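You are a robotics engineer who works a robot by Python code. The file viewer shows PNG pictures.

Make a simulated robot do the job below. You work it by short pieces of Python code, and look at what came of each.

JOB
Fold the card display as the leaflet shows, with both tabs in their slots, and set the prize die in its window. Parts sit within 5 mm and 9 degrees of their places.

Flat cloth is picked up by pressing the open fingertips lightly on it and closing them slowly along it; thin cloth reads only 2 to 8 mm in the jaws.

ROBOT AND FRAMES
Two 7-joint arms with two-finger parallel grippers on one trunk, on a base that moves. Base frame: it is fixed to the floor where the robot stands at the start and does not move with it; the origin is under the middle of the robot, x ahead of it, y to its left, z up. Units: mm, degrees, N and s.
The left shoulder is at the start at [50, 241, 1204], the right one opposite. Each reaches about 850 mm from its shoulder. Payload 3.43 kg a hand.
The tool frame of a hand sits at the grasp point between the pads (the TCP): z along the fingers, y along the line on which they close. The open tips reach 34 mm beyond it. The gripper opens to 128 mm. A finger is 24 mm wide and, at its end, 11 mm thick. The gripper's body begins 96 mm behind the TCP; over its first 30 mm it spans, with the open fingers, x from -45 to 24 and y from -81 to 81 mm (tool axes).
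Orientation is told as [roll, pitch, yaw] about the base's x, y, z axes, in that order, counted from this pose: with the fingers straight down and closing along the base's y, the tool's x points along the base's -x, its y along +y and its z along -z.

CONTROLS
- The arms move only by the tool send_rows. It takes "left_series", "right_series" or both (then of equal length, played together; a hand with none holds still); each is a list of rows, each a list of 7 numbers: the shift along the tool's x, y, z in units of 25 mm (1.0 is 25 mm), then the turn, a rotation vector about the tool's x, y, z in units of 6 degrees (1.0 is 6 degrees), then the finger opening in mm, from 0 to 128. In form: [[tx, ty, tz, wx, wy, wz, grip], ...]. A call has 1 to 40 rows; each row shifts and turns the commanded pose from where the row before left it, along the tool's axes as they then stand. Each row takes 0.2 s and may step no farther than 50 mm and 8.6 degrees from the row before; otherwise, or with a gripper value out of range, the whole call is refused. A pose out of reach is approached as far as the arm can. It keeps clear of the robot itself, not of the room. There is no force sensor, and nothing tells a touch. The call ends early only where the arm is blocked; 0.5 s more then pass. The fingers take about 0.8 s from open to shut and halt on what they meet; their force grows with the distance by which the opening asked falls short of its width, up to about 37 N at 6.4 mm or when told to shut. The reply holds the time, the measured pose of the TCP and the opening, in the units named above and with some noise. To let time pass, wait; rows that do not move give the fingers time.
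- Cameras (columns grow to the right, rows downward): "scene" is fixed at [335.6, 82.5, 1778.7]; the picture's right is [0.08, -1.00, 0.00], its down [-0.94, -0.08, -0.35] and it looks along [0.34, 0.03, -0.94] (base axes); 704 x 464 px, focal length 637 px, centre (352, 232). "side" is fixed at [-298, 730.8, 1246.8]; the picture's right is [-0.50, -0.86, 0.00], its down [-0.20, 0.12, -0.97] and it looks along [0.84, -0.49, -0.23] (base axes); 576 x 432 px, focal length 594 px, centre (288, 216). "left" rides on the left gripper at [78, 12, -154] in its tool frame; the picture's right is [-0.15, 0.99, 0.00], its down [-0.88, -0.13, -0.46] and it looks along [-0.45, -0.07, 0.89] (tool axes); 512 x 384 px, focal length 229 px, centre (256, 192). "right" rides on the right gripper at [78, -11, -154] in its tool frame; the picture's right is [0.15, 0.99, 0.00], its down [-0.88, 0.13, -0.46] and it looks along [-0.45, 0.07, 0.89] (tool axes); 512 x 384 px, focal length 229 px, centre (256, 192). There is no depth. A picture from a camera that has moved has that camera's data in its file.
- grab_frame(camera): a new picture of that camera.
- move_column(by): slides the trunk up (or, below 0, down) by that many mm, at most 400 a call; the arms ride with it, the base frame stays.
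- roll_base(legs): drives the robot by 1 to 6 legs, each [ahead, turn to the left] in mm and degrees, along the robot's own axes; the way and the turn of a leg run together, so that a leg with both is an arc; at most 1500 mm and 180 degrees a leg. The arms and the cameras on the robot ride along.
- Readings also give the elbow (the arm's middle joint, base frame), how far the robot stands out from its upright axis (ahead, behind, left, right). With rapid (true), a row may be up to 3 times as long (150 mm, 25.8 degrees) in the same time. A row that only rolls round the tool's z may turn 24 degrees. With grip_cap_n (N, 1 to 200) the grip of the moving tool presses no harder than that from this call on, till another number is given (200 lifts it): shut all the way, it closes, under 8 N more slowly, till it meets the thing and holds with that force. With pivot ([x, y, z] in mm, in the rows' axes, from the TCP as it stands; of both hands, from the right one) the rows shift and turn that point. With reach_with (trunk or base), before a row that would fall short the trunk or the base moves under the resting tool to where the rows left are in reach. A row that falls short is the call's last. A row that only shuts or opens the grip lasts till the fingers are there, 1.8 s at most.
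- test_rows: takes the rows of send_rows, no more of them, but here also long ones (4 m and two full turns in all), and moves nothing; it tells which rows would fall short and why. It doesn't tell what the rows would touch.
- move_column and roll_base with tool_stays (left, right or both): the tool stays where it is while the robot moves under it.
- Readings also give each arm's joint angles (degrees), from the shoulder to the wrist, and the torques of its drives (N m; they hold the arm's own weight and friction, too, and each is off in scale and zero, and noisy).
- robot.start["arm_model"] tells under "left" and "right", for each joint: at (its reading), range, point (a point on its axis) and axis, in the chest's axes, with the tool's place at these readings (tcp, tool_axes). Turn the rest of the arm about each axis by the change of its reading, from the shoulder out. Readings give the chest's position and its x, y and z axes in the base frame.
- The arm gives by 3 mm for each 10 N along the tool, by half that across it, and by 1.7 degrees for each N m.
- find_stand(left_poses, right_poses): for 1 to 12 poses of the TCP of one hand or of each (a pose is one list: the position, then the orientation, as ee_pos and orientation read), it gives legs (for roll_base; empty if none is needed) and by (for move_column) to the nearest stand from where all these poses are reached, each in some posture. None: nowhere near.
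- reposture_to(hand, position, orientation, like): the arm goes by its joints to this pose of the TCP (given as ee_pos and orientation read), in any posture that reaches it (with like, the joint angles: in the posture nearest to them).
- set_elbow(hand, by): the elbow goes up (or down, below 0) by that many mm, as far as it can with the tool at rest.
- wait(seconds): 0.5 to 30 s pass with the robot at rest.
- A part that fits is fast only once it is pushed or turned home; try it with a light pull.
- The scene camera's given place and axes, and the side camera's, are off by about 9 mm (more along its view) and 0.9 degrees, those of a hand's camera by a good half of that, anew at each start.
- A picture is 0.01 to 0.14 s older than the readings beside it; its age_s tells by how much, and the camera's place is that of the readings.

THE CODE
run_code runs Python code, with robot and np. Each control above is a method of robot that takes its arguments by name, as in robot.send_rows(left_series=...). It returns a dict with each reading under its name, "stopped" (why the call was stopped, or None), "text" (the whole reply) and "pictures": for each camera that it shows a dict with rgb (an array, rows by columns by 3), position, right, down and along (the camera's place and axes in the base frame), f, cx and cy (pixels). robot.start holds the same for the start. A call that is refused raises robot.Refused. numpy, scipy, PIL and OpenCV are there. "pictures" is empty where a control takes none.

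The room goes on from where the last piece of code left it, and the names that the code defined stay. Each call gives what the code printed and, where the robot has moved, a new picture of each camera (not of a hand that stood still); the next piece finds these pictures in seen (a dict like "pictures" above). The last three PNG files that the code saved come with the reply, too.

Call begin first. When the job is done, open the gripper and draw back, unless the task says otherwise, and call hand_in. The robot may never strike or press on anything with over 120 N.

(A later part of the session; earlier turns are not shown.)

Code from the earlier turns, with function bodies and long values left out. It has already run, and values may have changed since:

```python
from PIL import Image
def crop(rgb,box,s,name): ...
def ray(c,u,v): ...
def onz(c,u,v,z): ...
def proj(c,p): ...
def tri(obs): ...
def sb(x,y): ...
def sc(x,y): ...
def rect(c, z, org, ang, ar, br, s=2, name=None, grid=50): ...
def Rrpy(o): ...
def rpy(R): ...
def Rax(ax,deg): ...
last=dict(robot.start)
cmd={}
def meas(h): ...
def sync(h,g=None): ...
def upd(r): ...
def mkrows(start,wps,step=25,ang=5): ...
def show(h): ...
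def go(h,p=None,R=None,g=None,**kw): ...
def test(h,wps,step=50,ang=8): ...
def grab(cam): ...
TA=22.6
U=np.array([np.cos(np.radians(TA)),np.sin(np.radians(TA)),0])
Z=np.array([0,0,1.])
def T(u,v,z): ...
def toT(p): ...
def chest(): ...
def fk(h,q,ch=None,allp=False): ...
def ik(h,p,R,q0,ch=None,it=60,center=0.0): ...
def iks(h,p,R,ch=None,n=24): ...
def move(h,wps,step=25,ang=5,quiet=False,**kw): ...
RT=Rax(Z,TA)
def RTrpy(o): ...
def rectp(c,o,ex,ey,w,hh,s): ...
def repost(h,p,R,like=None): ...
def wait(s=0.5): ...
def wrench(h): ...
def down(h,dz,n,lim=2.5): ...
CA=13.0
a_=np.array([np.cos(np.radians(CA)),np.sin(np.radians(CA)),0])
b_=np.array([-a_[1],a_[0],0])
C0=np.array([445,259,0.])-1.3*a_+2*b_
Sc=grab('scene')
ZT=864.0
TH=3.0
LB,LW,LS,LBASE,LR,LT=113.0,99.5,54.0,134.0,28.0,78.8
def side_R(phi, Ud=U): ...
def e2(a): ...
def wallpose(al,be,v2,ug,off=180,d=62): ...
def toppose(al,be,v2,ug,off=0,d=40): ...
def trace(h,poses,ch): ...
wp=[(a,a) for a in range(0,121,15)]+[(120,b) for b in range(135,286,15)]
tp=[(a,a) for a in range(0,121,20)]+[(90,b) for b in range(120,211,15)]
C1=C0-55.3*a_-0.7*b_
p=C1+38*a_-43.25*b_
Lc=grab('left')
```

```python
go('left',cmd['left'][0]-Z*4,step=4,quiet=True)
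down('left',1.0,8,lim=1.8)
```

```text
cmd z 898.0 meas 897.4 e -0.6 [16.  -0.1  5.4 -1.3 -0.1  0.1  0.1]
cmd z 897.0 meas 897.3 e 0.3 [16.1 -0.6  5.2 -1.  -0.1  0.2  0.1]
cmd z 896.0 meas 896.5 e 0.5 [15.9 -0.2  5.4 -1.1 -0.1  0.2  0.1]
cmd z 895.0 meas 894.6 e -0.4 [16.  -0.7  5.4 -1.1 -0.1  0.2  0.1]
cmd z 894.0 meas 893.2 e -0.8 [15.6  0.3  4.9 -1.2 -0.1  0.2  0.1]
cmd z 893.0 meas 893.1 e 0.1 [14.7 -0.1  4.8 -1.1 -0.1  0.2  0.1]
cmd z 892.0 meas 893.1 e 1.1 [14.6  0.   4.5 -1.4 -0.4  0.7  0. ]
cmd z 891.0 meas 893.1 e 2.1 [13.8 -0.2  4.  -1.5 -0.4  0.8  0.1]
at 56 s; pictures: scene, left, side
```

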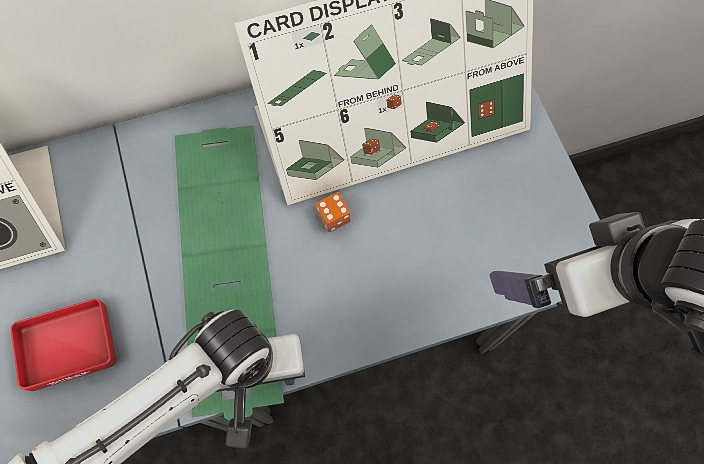

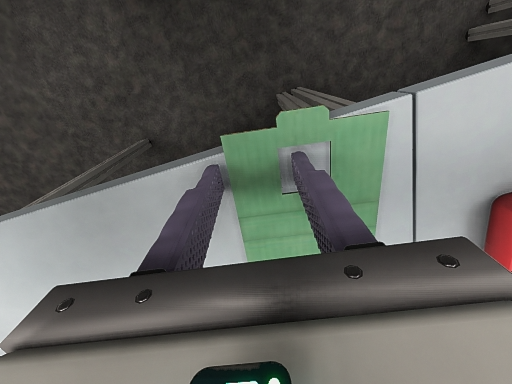

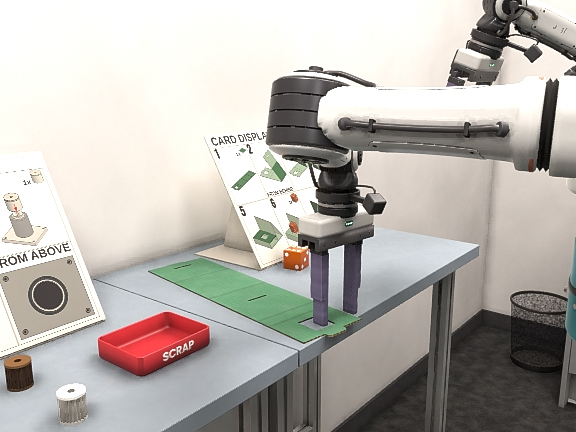

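```python
p=cmd['left'][0].copy();p[2]=893.4
go('left',p,quiet=True);wait(0.5);show('left')
go('left',g=30,grip_cap_n=14);wait(0.8);show('left')
gp0,gR0=meas('left')
go('left',cmd['left'][0]+Z*4,step=2);wait(0.5);show('left')
Dc=grab('side');crop(Dc['rgb'],(230,270,390,360),7,'a.png')
```

```text
left pos [437.1 215.  893.1] rpy [ 0.1 -0.1 13. ] err [ 0.8  1.1 -0.3] [ 0.1 -0.1  0. ] grip 60.4 q [  91.    12.7 -104.8   81.    93.3  -75.8   57.9]
left pos [437.3 215.  893.1] rpy [ 0.1 -0.1 13. ] err [ 1.   1.1 -0.3] [ 0.1 -0.1  0. ] grip 42.8 q [  91.    12.7 -104.7   81.    93.3  -75.8   57.9]
left pos [437.3 215.  893.1] rpy [ 0.1 -0.1 13. ] err [ 1.   1.1 -0.3] [ 0.1 -0.1  0. ] grip 42.8 q [  91.    12.7 -104.7   81.    93.3  -75.8   57.9]
left pos [437.1 214.4 898.1] rpy [ 0.1  0.  13. ] err [0.8 0.5 0.7] [0.1 0.  0. ] grip 42.8 q [  91.2   12.8 -104.4   80.9   93.6  -76.3   57.7]
left pos [437.2 214.4 898.1] rpy [ 0.1  0.  13. ] err [0.9 0.5 0.7] [0.1 0.  0. ] grip 42.8 q [  91.2   12.8 -104.4   80.9   93.6  -76.3   57.7]
at 62 s; pictures: scene, left, side, a.png
```

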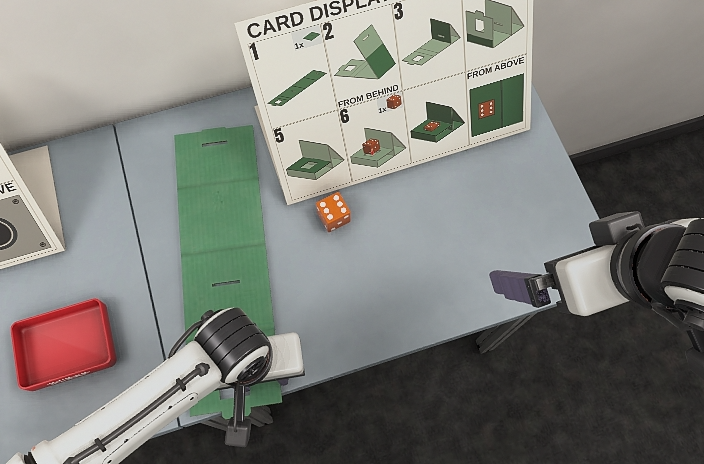

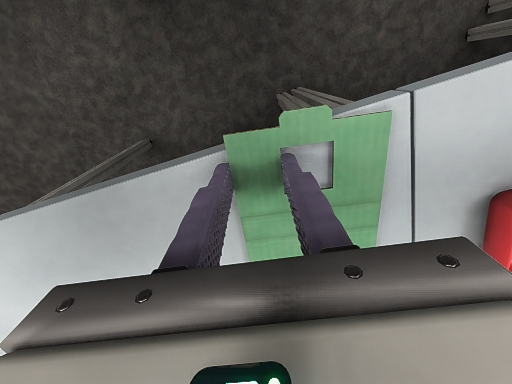

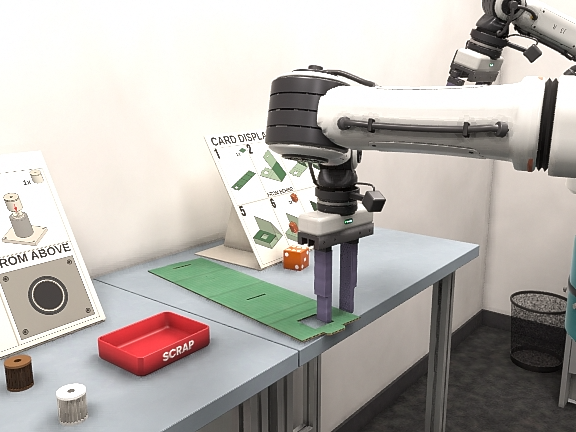

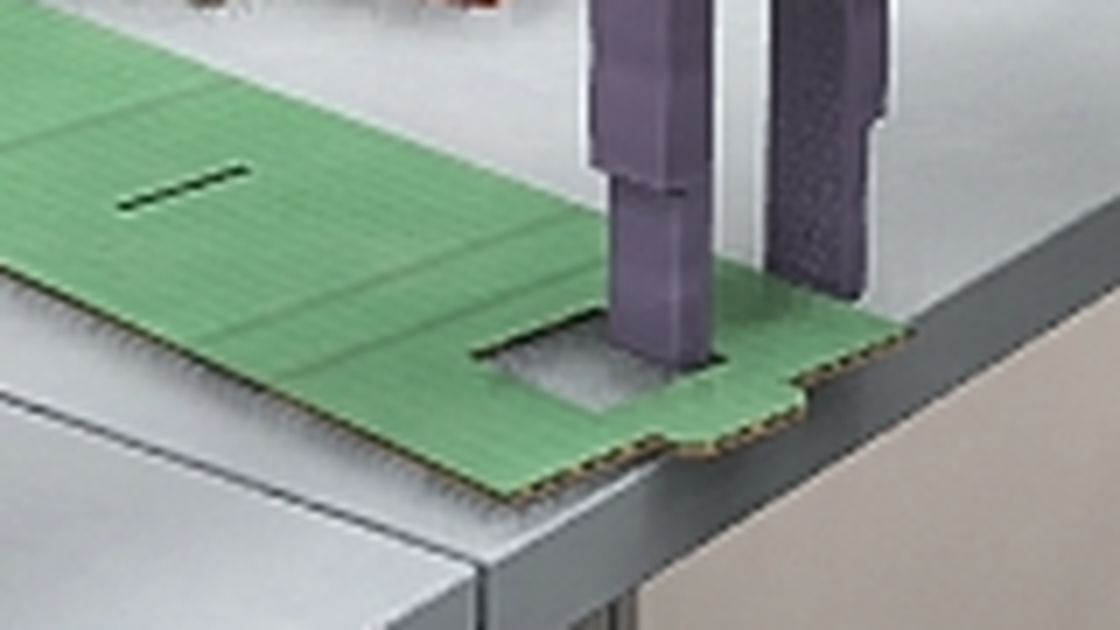

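```python
def cardpts(pu,pv,th):
    a=e2(th);b=e2(th+90);o=np.array([pu,pv])
    cs=[(-11,65),(457,65),(457,-65),(-11,-65),(-11,65)]
    out=[]
    for (s0,b0),(s1,b1) in zip(cs[:-1],cs[1:]):
        for t in np.linspace(0,1,60): out.append(o+(s0+(s1-s0)*t-215)*a+(b0+(b1-b0)*t)*b)
    return np.array(out)
def boxd(p,u0,u1,v0,v1):
    du=np.maximum(np.maximum(u0-p[:,0],p[:,0]-u1),0);dv=np.maximum(np.maximum(v0-p[:,1],p[:,1]-v1),0)
    return np.hypot(du,dv).min()
def handfor(pu,pv,th,z):
    g=np.array([pu,pv])+(38-215)*e2(th)-43.25*e2(th+90)
    return T(g[0],g[1],z),Rrpy([0,0,TA+th]),30
th0=CA-TA
g=toT(cmd['left'][0])[:2];pv0=g-(38-215)*e2(th0)+43.25*e2(th0+90);print(pv0)
keys=[(pv0[0],pv0[1],th0),(560,70,-8),(505,85,-14),(492,100,-40),(488,100,-66),(490,50,-80),(490,-30,-88),(490,-124,-90)]
path=[]
for k0,k1 in zip(keys[:-1],keys[1:]):
    k0=np.array(k0);k1=np.array(k1)
    n=int(np.ceil(max(np.linalg.norm((k1-k0)[:2])/8,abs(k1[2]-k0[2])/2)))
    seg=[k0+(k1-k0)*i/n for i in range(1,n+1)];path.append(seg)
    print(k1,n,'die %.0f leaf %.0f tray %.0f'%tuple(min(boxd(cardpts(*k),*bx) for k in seg) for bx in[(668,715,-165,-115),(730,930,-490,-72),(570,680,225,365)]),toT(handfor(*k1,897)[0]))
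zc=cmd['left'][0][2]
test('left',[handfor(*k,zc) for k in keys[1:]])
```

```text
[666.8  43. ]
[560  70  -8] 14 die 84 leaf 13 tray 90 [378.7  51.8 897. ]
[505  85 -14] 8 die 79 leaf 36 tray 86 [322.8  85.9 897. ]
[492 100 -40] 13 die 24 leaf 28 tray 81 [328.6 180.6 897. ]
[488 100 -66] 13 die 30 leaf 44 tray 61 [376.5 244.1 897. ]
[490  50 -80] 7 die 30 leaf 91 tray 44 [416.7 216.8 897. ]
[490 -30 -88] 10 die 78 leaf 137 tray 31 [440.6 145.4 897. ]
[ 490 -124  -90] 12 die 109 leaf 167 tray 41 [446.8  53.  897. ]
19 every row is in reach
at 62 s; pictures: scene, side
```

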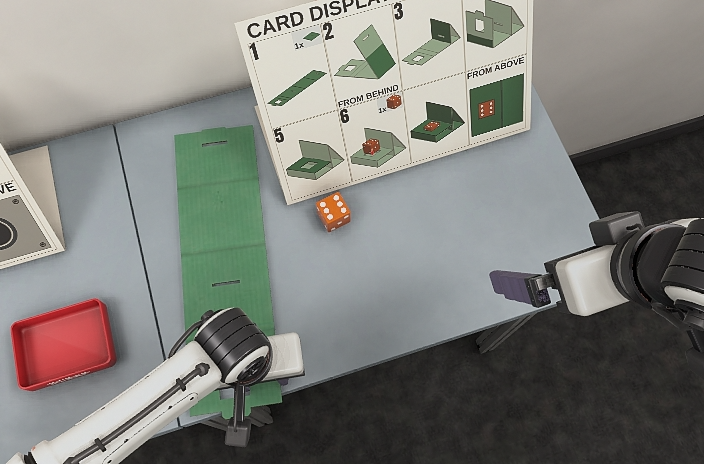

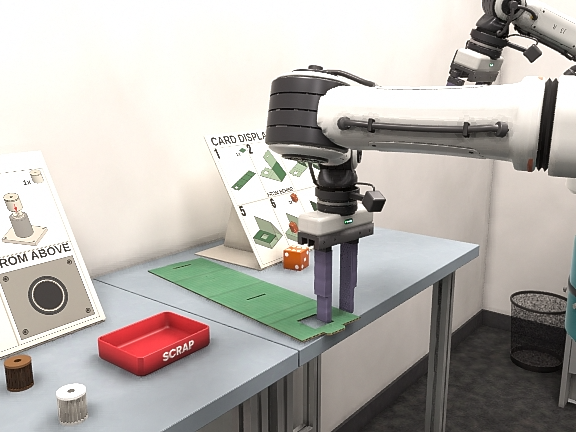

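```python
for seg in path[:2]:
    if not move('left',[handfor(*k,zc) for k in seg],step=15):break
wait(0.5)
```

```text
left pos [329.  193.  898.1] rpy [ 0.  -0.2 14.5] err [-0.7 -0.4  0.7] [ 0.1 -0.2 -0.1] grip 29.6 q [  94.3   21.6 -107.6  109.4   88.3  -73.5   79.2]
left pos [266.2 203.3 896.4] rpy [-0.3 -0.1  8.3] err [ 1.2 -0.  -1. ] [-0.3 -0.1 -0.3] grip 29.6 q [  95.2   28.3 -110.2  123.8   83.7  -72.5   81.3]
at 68 s; pictures: scene, left, side
```

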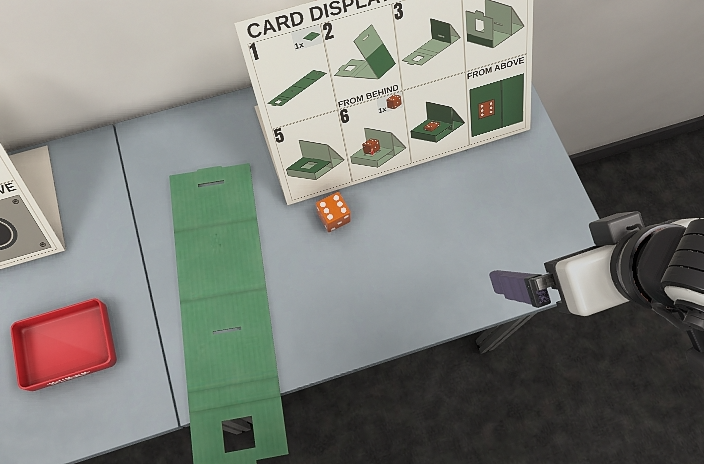

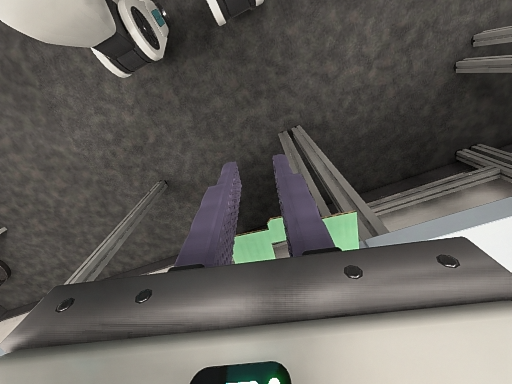

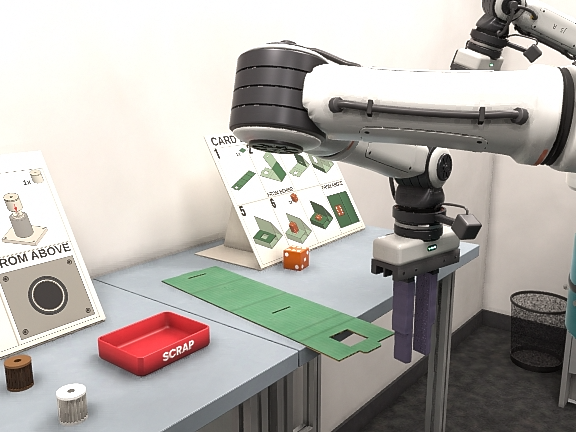

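```python
go('left',cmd['left'][0]+Z*50,step=15,quiet=True)
go('left',T(440,80,960),Rrpy([0,0,CA+2]),128,step=20)
wait(0.6)
Lc=grab('left')
rect(Lc,863.5,(0,0),TA,(350,640),(-30,200),3.5,'a.png',grid=20)
```

```text
left pos [377.  243.7 958.9] rpy [ 0.1  0.3 14.9] err [ 1.5  0.8 -1.1] [ 0.   0.3 -0.1] grip 127.9 q [  98.9   24.9 -102.9   99.3   96.8  -80.1   64.9]
at 71 s; pictures: scene, left, side, a.png
```

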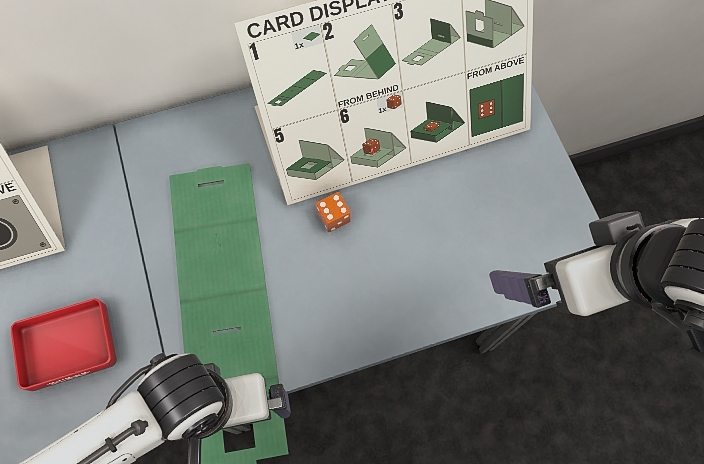

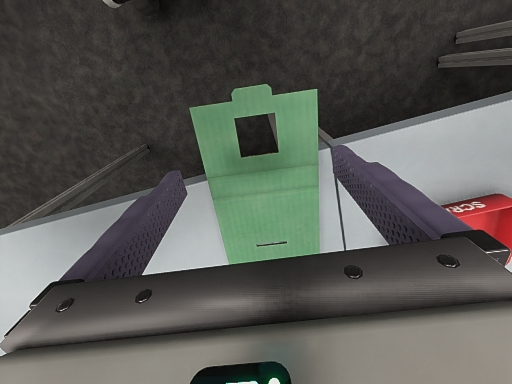

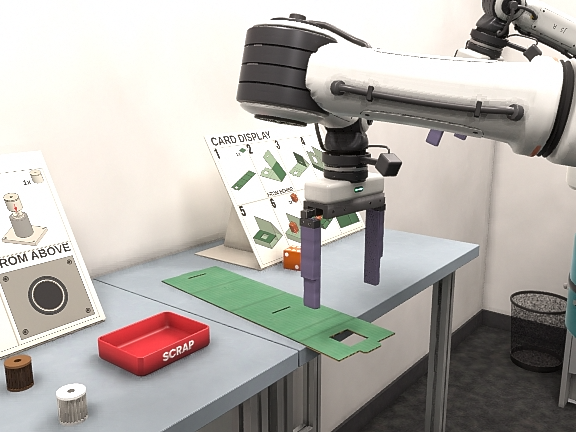

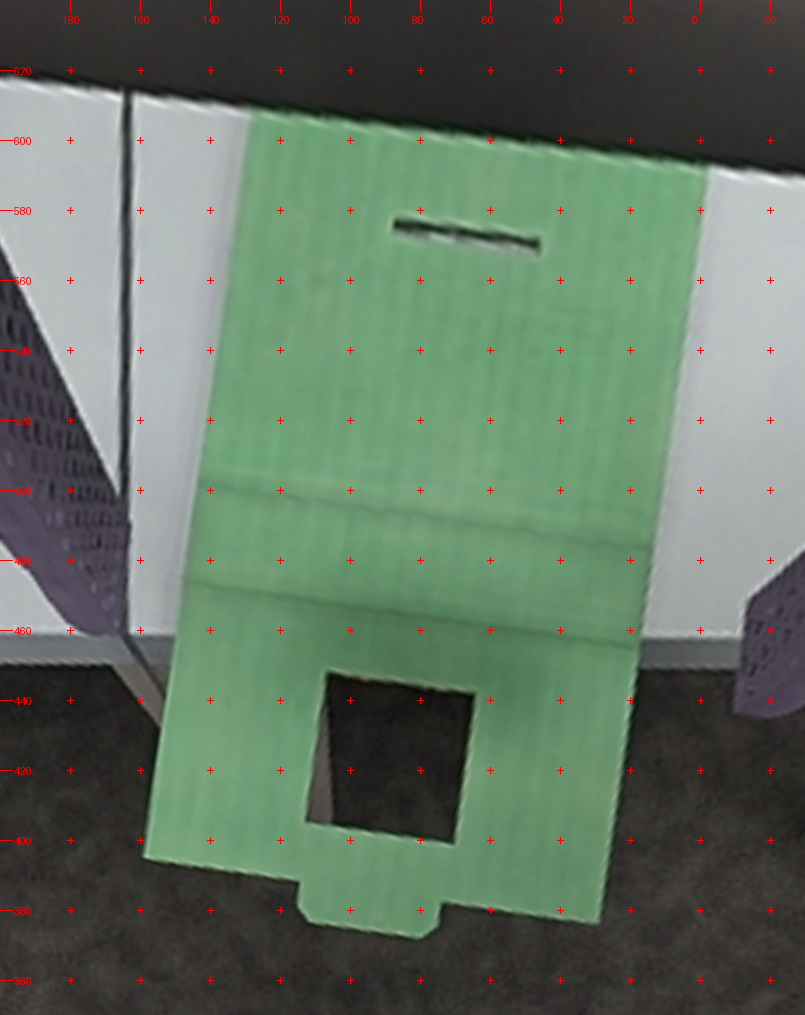

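```python
th0=-8.2
Rg=Rrpy([0,0,TA+th0])
go('left',T(417.5,45.5,912),Rg,60,step=15);wait(0.5)
Lc=grab('left');crop(Lc['rgb'],(150,90,390,270),4,'a.png')
go('left',T(417.5,45.5,883),step=6);wait(0.4)
go('left',g=30,grip_cap_n=25);wait(0.8);show('left')
go('left',T(417.5,45.5,897.5),step=4);wait(0.4)
Dc=grab('side');crop(Dc['rgb'],(150,250,420,380),4.5,'b.png')
```

```text
left pos [369.  200.7 912.7] rpy [ 0.   0.  14.5] err [ 1.  -1.7  0.7] [ 0.  -0.   0.1] grip 110.2 q [  95.    19.4 -106.3  100.2   92.2  -74.8   71.5]
left pos [368.8 202.5 882.8] rpy [ 0.   0.1 14.5] err [ 0.8  0.1 -0.2] [-0.   0.1  0.1] grip 71.3 q [  91.9   18.7 -107.9   98.9   89.2  -72.7   71.8]
Traceback (most recent call last):
  File "code22", line 6, in <module>
    go('left',T(417.5,45.5,883),step=6);wait(0.4)
                                        ~~~~^^^^^
  File "code12", line 3, in wait
    return upd(robot.wait(seconds=s))
               ~~~~~~~~~~^^^^^^^^^^^
Refused: 0.4 is not a number from 0.5 to 30
at 75 s; pictures: scene, left, side, a.png
```

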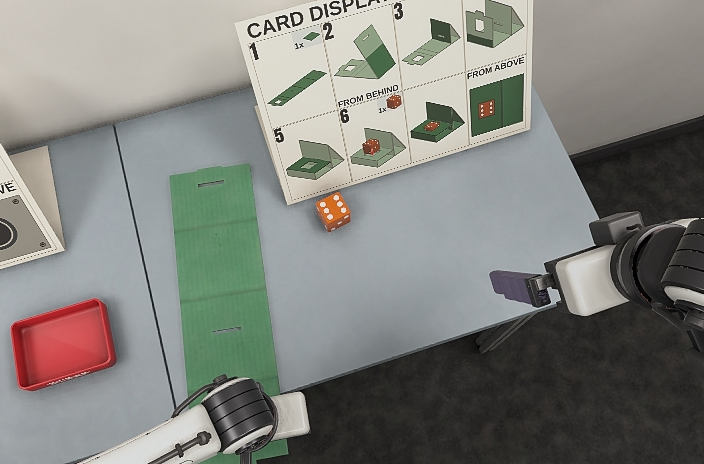

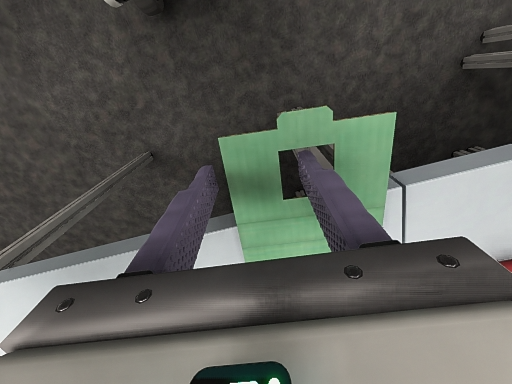

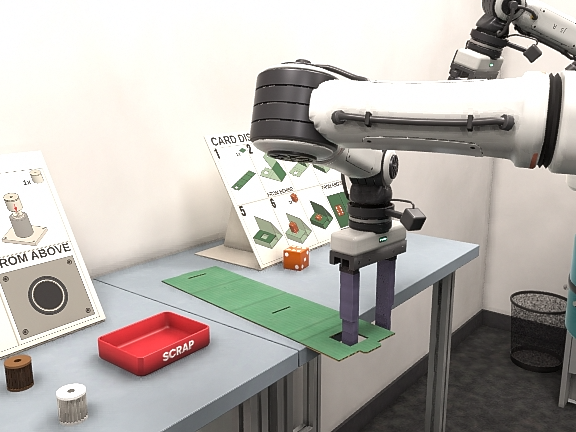

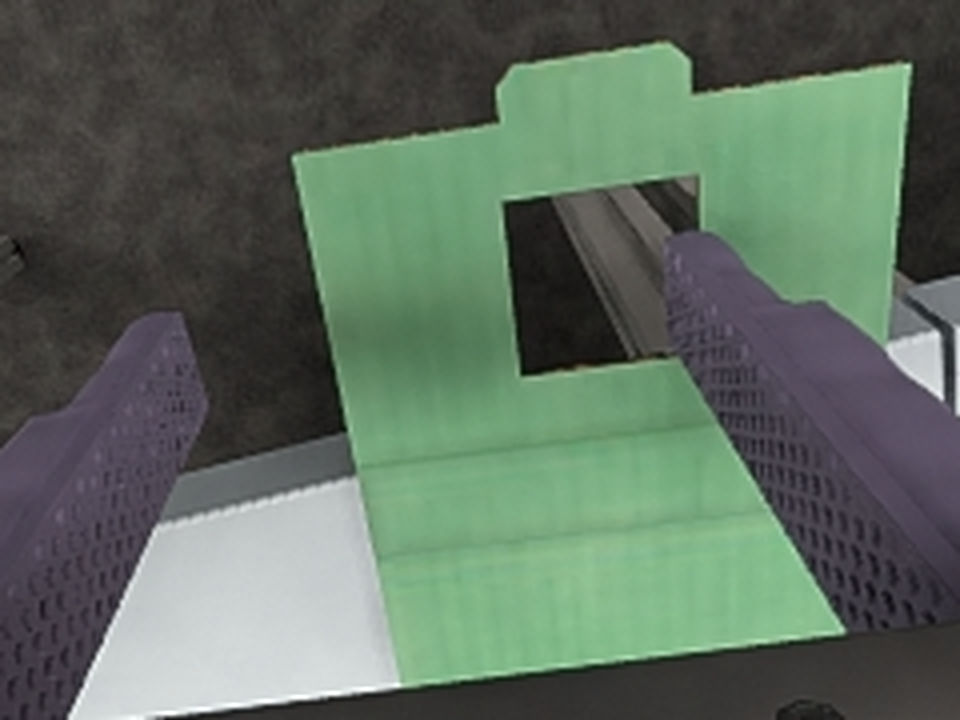

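```python
go('left',g=30,grip_cap_n=25);wait(1.5);show('left')
go('left',T(417.5,45.5,897.5),step=4);wait(0.5)
Dc=grab('side');crop(Dc['rgb'],(150,250,420,380),4.5,'b.png')
```

```text
left pos [368.7 202.3 882.8] rpy [ 0.   0.3 14.5] err [ 0.7 -0.1 -0.2] [-0.1  0.3  0.1] grip 42.6 q [  91.9   18.7 -107.9   99.    89.2  -72.7   71.8]
left pos [368.7 202.2 882.8] rpy [ 0.   0.3 14.5] err [ 0.7 -0.2 -0.2] [-0.1  0.3  0.1] grip 42.6 q [  91.9   18.7 -107.9   99.    89.2  -72.7   71.8]
left pos [368.1 203.  895.7] rpy [ 0.   0.3 14.5] err [ 0.1  0.6 -1.8] [-0.1  0.3  0.1] grip 42.6 q [  93.    19.1 -106.8   99.5   90.5  -74.    71.6]
at 80 s; pictures: scene, left, side, b.png
```

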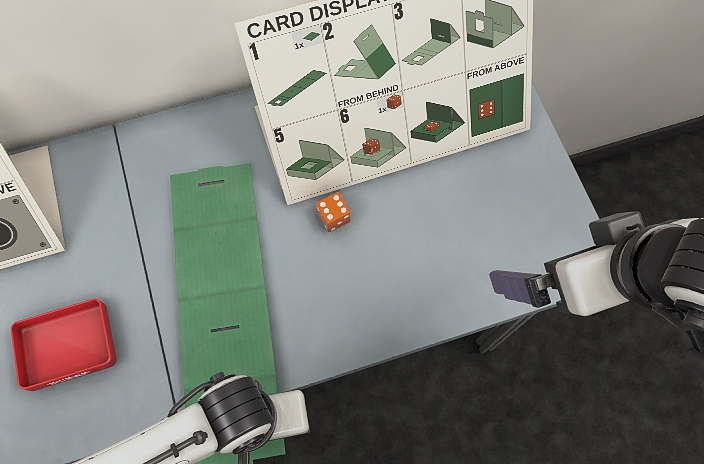

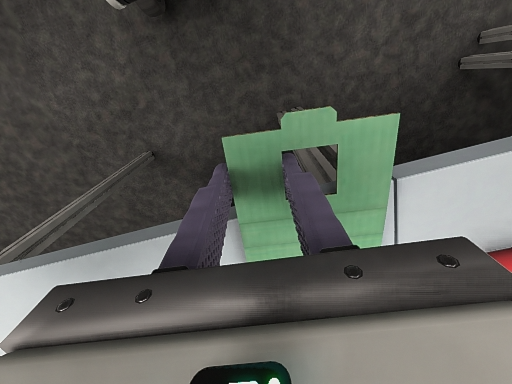

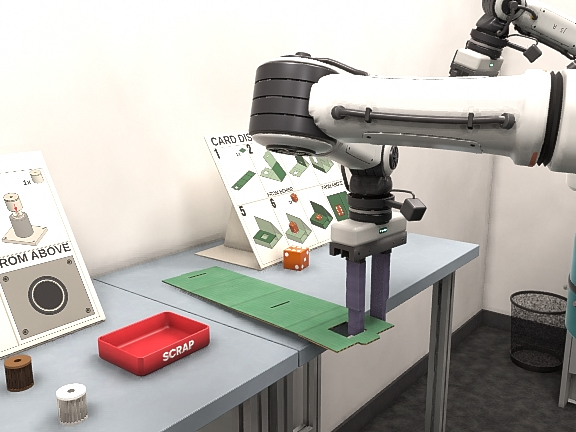

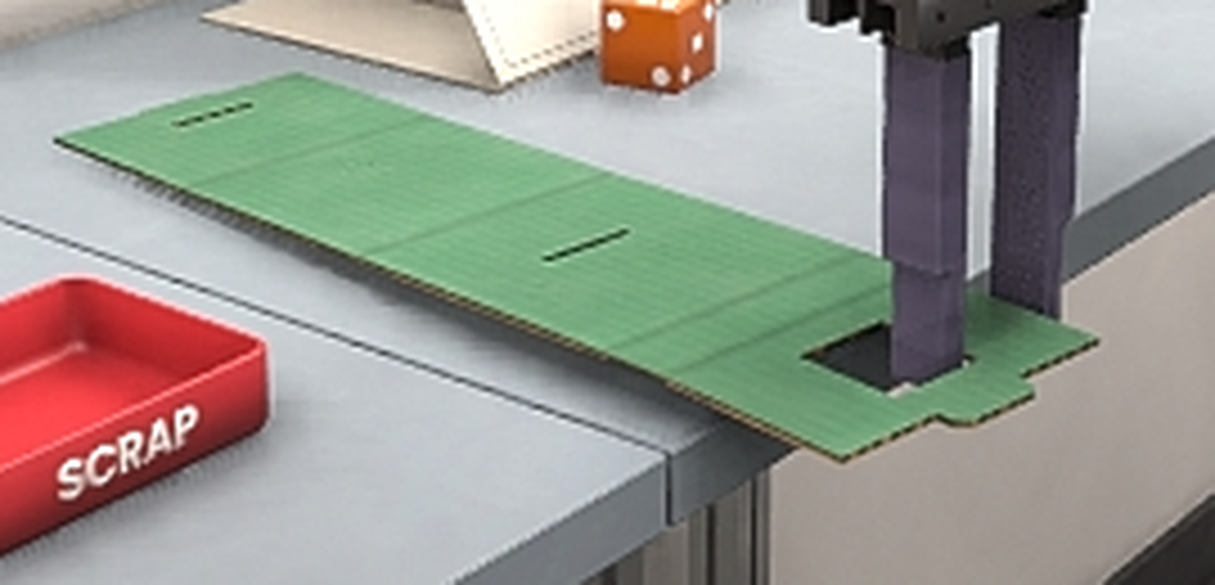

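```python
zc=898.5
g=toT(cmd['left'][0])[:2];pv0=g-(38-215)*e2(th0)+43.25*e2(th0+90);print(pv0)
keys=[(pv0[0],pv0[1],th0),(560,70,-8),(505,85,-14),(492,100,-40),(488,100,-66),(490,50,-80),(490,-30,-88),(490,-124,-90)]
path=[]
for k0,k1 in zip(keys[:-1],keys[1:]):
    k0=np.array(k0);k1=np.array(k1)
    n=int(np.ceil(max(np.linalg.norm((k1-k0)[:2])/6,abs(k1[2]-k0[2])/1.5)))
    path.append([k0+(k1-k0)*i/n for i in range(1,n+1)])
for seg in path[:3]:
    if not move('left',[handfor(*k,zc) for k in seg],step=15):break
    if last['left_grip_width']<40:break
wait(0.5)
```

```text
[598.9  63.1]
left pos [329.5 194.2 897.6] rpy [ 0.   0.2 14.5] err [-0.2  0.8 -0.9] [-0.1  0.2 -0.1] grip 42.6 q [  94.9   21.4 -108.2  108.9   89.2  -73.    78.6]
left pos [265.5 204.  897.8] rpy [0.1 0.1 8.7] err [ 0.5  0.7 -0.7] [0.1 0.1 0.1] grip 42.5 q [  95.7   28.3 -110.   123.7   84.6  -72.9   81.2]
left pos [234.1 293.6 898.2] rpy [ -0.1   0.1 -17.3] err [ 0.1  0.5 -0.3] [-0.1  0.1  0.1] grip 42.5 q [ 101.5   47.6 -116.7  130.    84.3  -71.1   41.5]
at 89 s; pictures: scene, left, side
```

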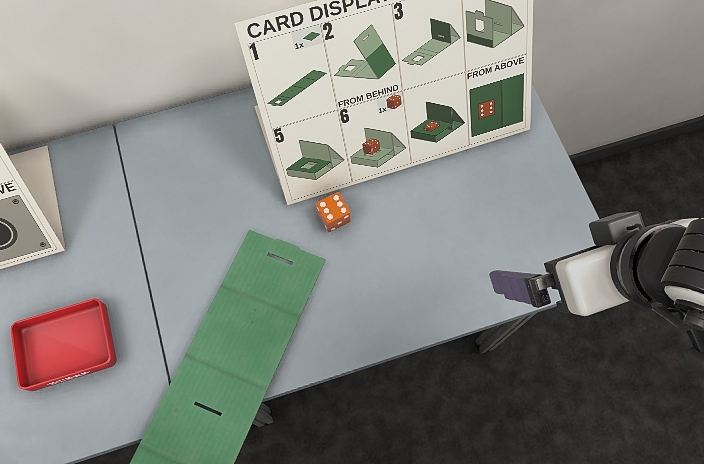

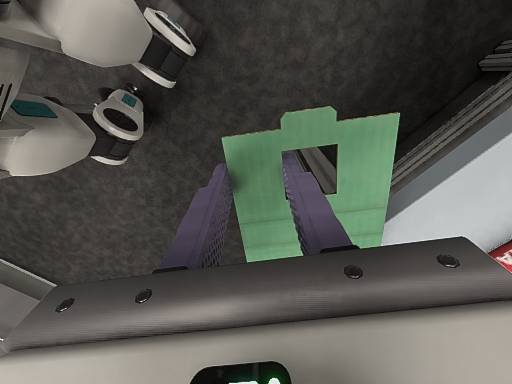

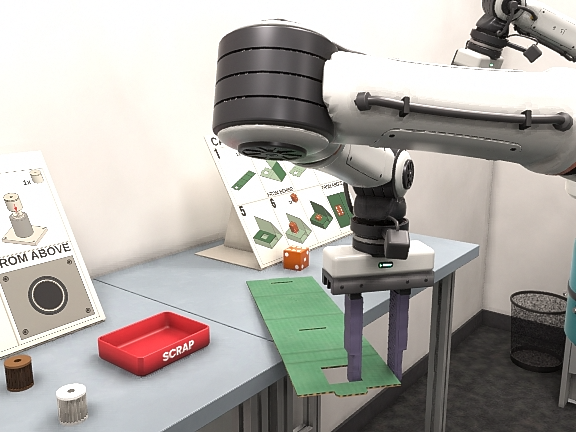

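```python
for seg in path[3:]:
    if not move('left',[handfor(*k,zc) for k in seg],step=15):break
    if last['left_grip_width']<40:break
wait(0.6)
Sc=grab('scene');Lc=grab('left')
rect(Sc,863,(0,0),TA,(380,760),(-420,200),2,'a.png')
rect(Lc,859.2,(0,0),TA,(380,620),(-160,180),3,'b.png',grid=20)
```

```text
left pos [254.1 370.2 899.1] rpy [  0.1  -0.2 -43.4] err [0.3 0.2 0.6] [-0.1 -0.2  0. ] grip 42.5 q [ 102.5   56.5 -117.5  121.5   86.8  -71.8   -2.3]
left pos [302.  361.8 898.3] rpy [  0.    0.  -57.1] err [ 0.6  1.5 -0.2] [ 0.  -0.   0.3] grip 42.5 q [ 102.    47.6 -116.4  112.1   91.   -70.7  -17.4]
left pos [352.2 304.6 897. ] rpy [ -0.1   0.1 -65.2] err [ 1.3  1.1 -1.5] [0.  0.1 0.2] grip 42.5 q [  97.8   33.8 -112.8  103.1   92.4  -70.9  -20.3]
left pos [392.5 220.5 898.6] rpy [  0.1  -0.2 -67. ] err [ 0.4 -0.1  0.1] [-0.1 -0.2  0.4] grip 42.5 q [  95.8   18.3 -110.3   93.9   94.4  -71.   -15.9]
at 103 s; pictures: scene, left, side, a.png, b.png
```

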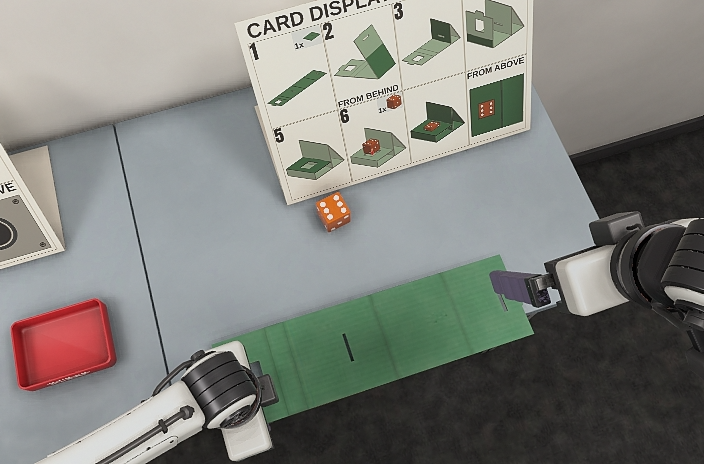

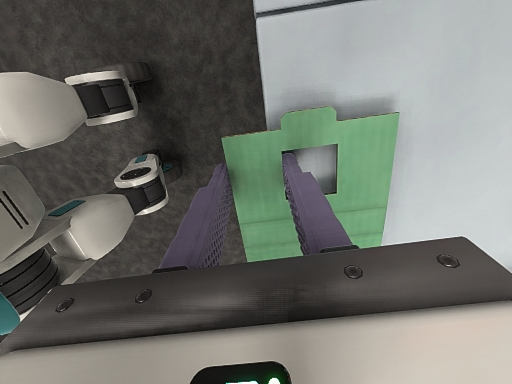

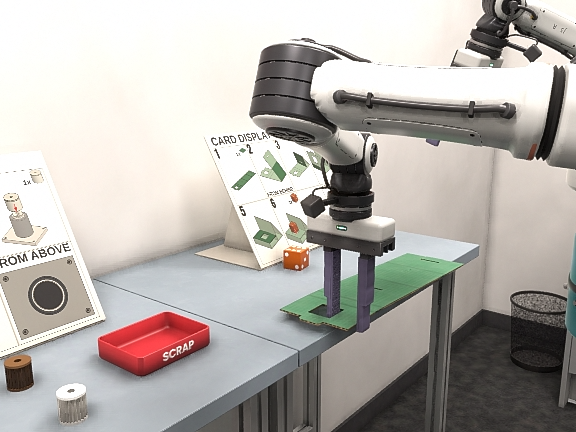

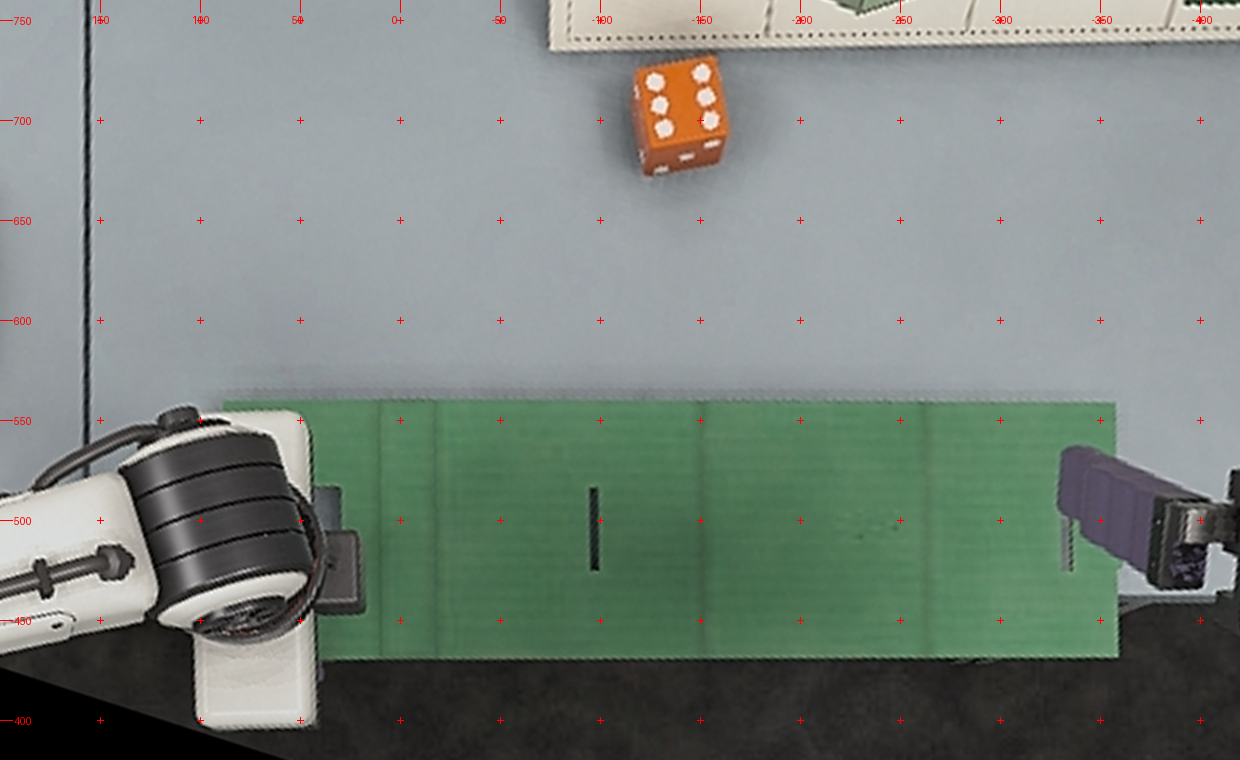

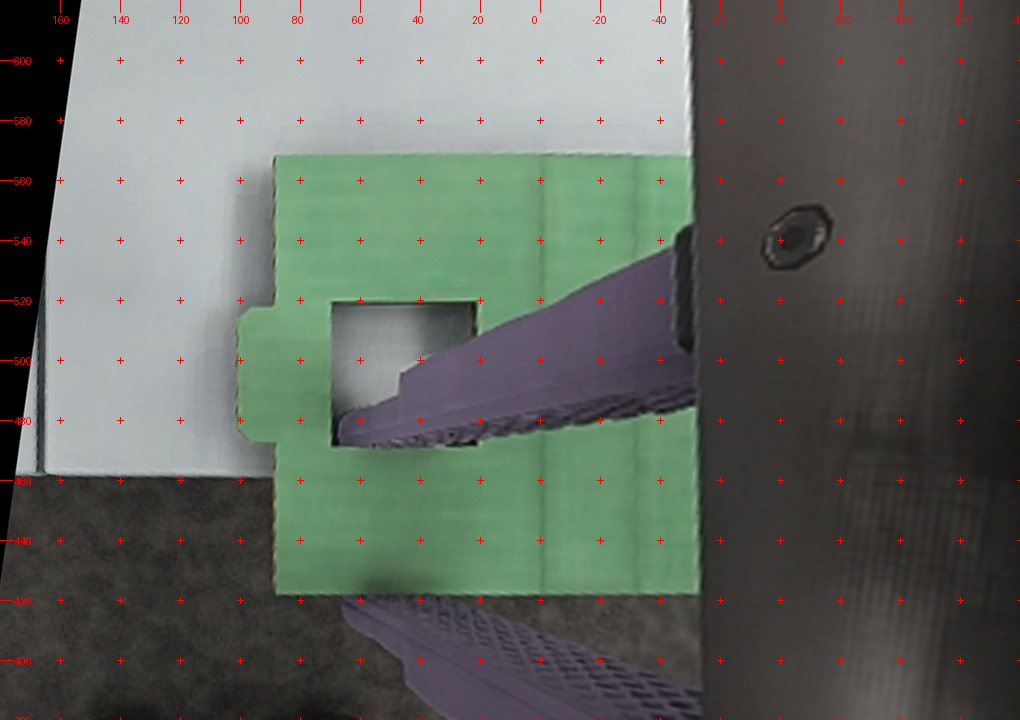

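```python
p=cmd['left'][0].copy();p[2]=894.2
go('left',p,step=2);wait(0.5)
go('left',g=58,grip_cap_n=200);wait(0.8);show('left')
go('left',cmd['left'][0]+Z*40,step=8)
go('left',T(490,20,985),g=128,step=20);wait(0.6)
cal=[]
Lc=grab('left');cal.append(('left',Lc,meas('left')))
rect(Lc,863.3,(0,0),TA,(400,600),(-200,140),3.5,'b.png',grid=20)
```

```text
left pos [392.9 219.3 894.6] rpy [  0.1  -0.2 -67. ] err [ 0.8 -1.3  0.4] [-0.1 -0.2  0.4] grip 42.5 q [  95.3   18.1 -110.5   93.8   94.   -70.7  -15.7]
left pos [393.  219.2 894.8] rpy [  0.1  -0.2 -67. ] err [ 0.9 -1.4  0.6] [-0.1 -0.2  0.4] grip 58.8 q [  95.3   18.1 -110.5   93.7   94.   -70.7  -15.8]
left pos [393.  219.3 894.7] rpy [  0.1  -0.2 -67. ] err [ 0.9 -1.3  0.5] [-0.1 -0.2  0.4] grip 58.8 q [  95.3   18.1 -110.5   93.7   94.   -70.7  -15.8]
left pos [394.3 220.4 933.2] rpy [  0.1  -0.2 -67. ] err [ 2.2 -0.2 -1. ] [-0.1 -0.2  0.4] grip 58.8 q [  98.7   19.1 -107.4   94.9   97.1  -74.7  -16.2]
left pos [445.3 206.6 984.6] rpy [ -0.3  -0.2 -67.3] err [ 0.6 -0.2 -0.4] [-0.3  0.2  0.1] grip 127.5 q [ 102.    11.2 -103.8   79.5  104.1  -81.1  -24.2]
at 109 s; pictures: scene, left, side, b.png
```

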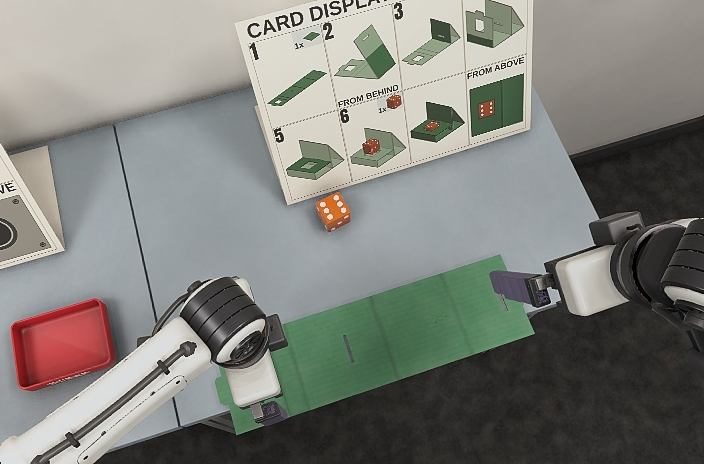

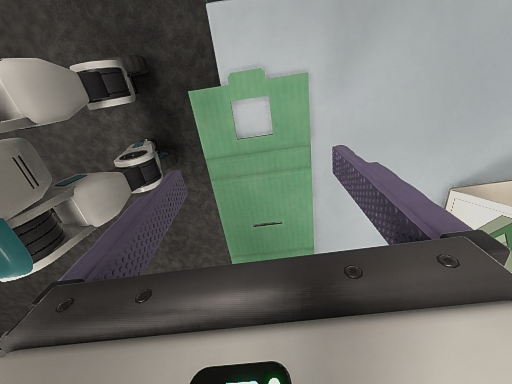

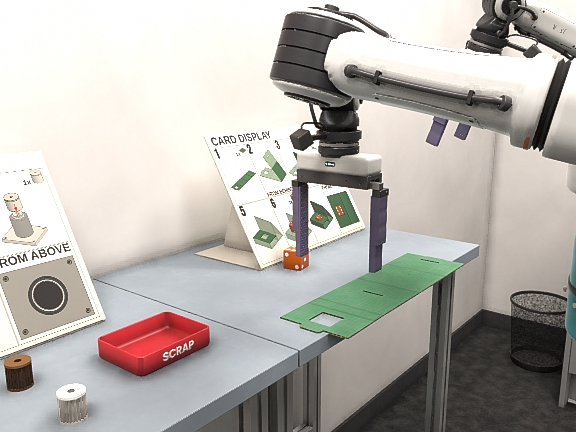

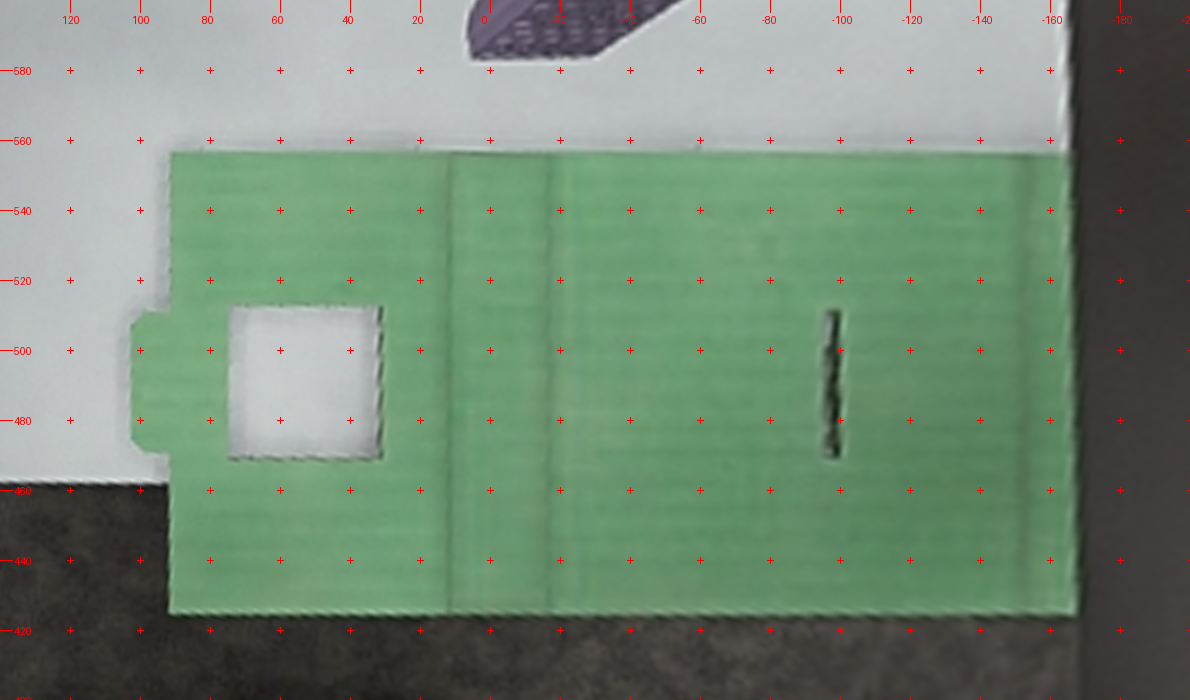

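```python
def view(h,u,v,z,o,step=35):
    if not go(h,T(u,v,z),RTrpy(o),step=step,ang=7,quiet=True):return
    wait(1.0);c=grab(h);cal.append((h,c,meas(h)))
view('left',490,-20,930,[0,0,-90])
view('left',470,30,960,[0,0,-30])
view('left',480,20,940,[0,0,20])
view('left',480,60,1030,[0,0,60])
view('left',450,0,940,[0,-35,0])
go('left',T(400,220,1050),RTrpy([0,0,-30]),step=35)
view('right',470,-300,1030,[0,0,0])
view('right',480,-310,935,[0,0,0])
view('right',440,-290,935,[0,-35,0])
view('right',490,-260,940,[0,0,-90])
view('right',490,-120,960,[0,0,-90])
view('right',470,-300,960,[0,0,-150])
go('right',T(400,-420,1100),RTrpy([0,0,-60]),step=35)
wait(0.6)
cal.append(('scene',grab('scene'),None));cal.append(('side',grab('side'),None))
ims=[Image.fromarray(c[1]['rgb']).resize((384,288)) for c in cal[:12]]
W=Image.new('RGB',(384*4,288*3))
for i,im in enumerate(ims):W.paste(im,(384*(i%4),288*(i//4)))
W.save('a.png');print(len(cal))
```

```text
left pos [ 285.7  358.6 1050.4] rpy [ 0.   0.2 -7.5] err [1.  1.8 0.4] [ 0.   0.2 -0.1] grip 127.5 q [ 131.5   46.7 -124.8  114.8  114.3  -77.5   26.5]
right pos [ 530.5 -233.6 1100.6] rpy [  0.1   0.1 -37.4] err [-0.2  0.4  0.6] [ 0.1  0.  -0. ] grip 127.7 q [ 95.2  75.4 -71.9 102.4 -83.4 112.2 -91.4]
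14
at 147 s; pictures: scene, right, left, side, a.png
```

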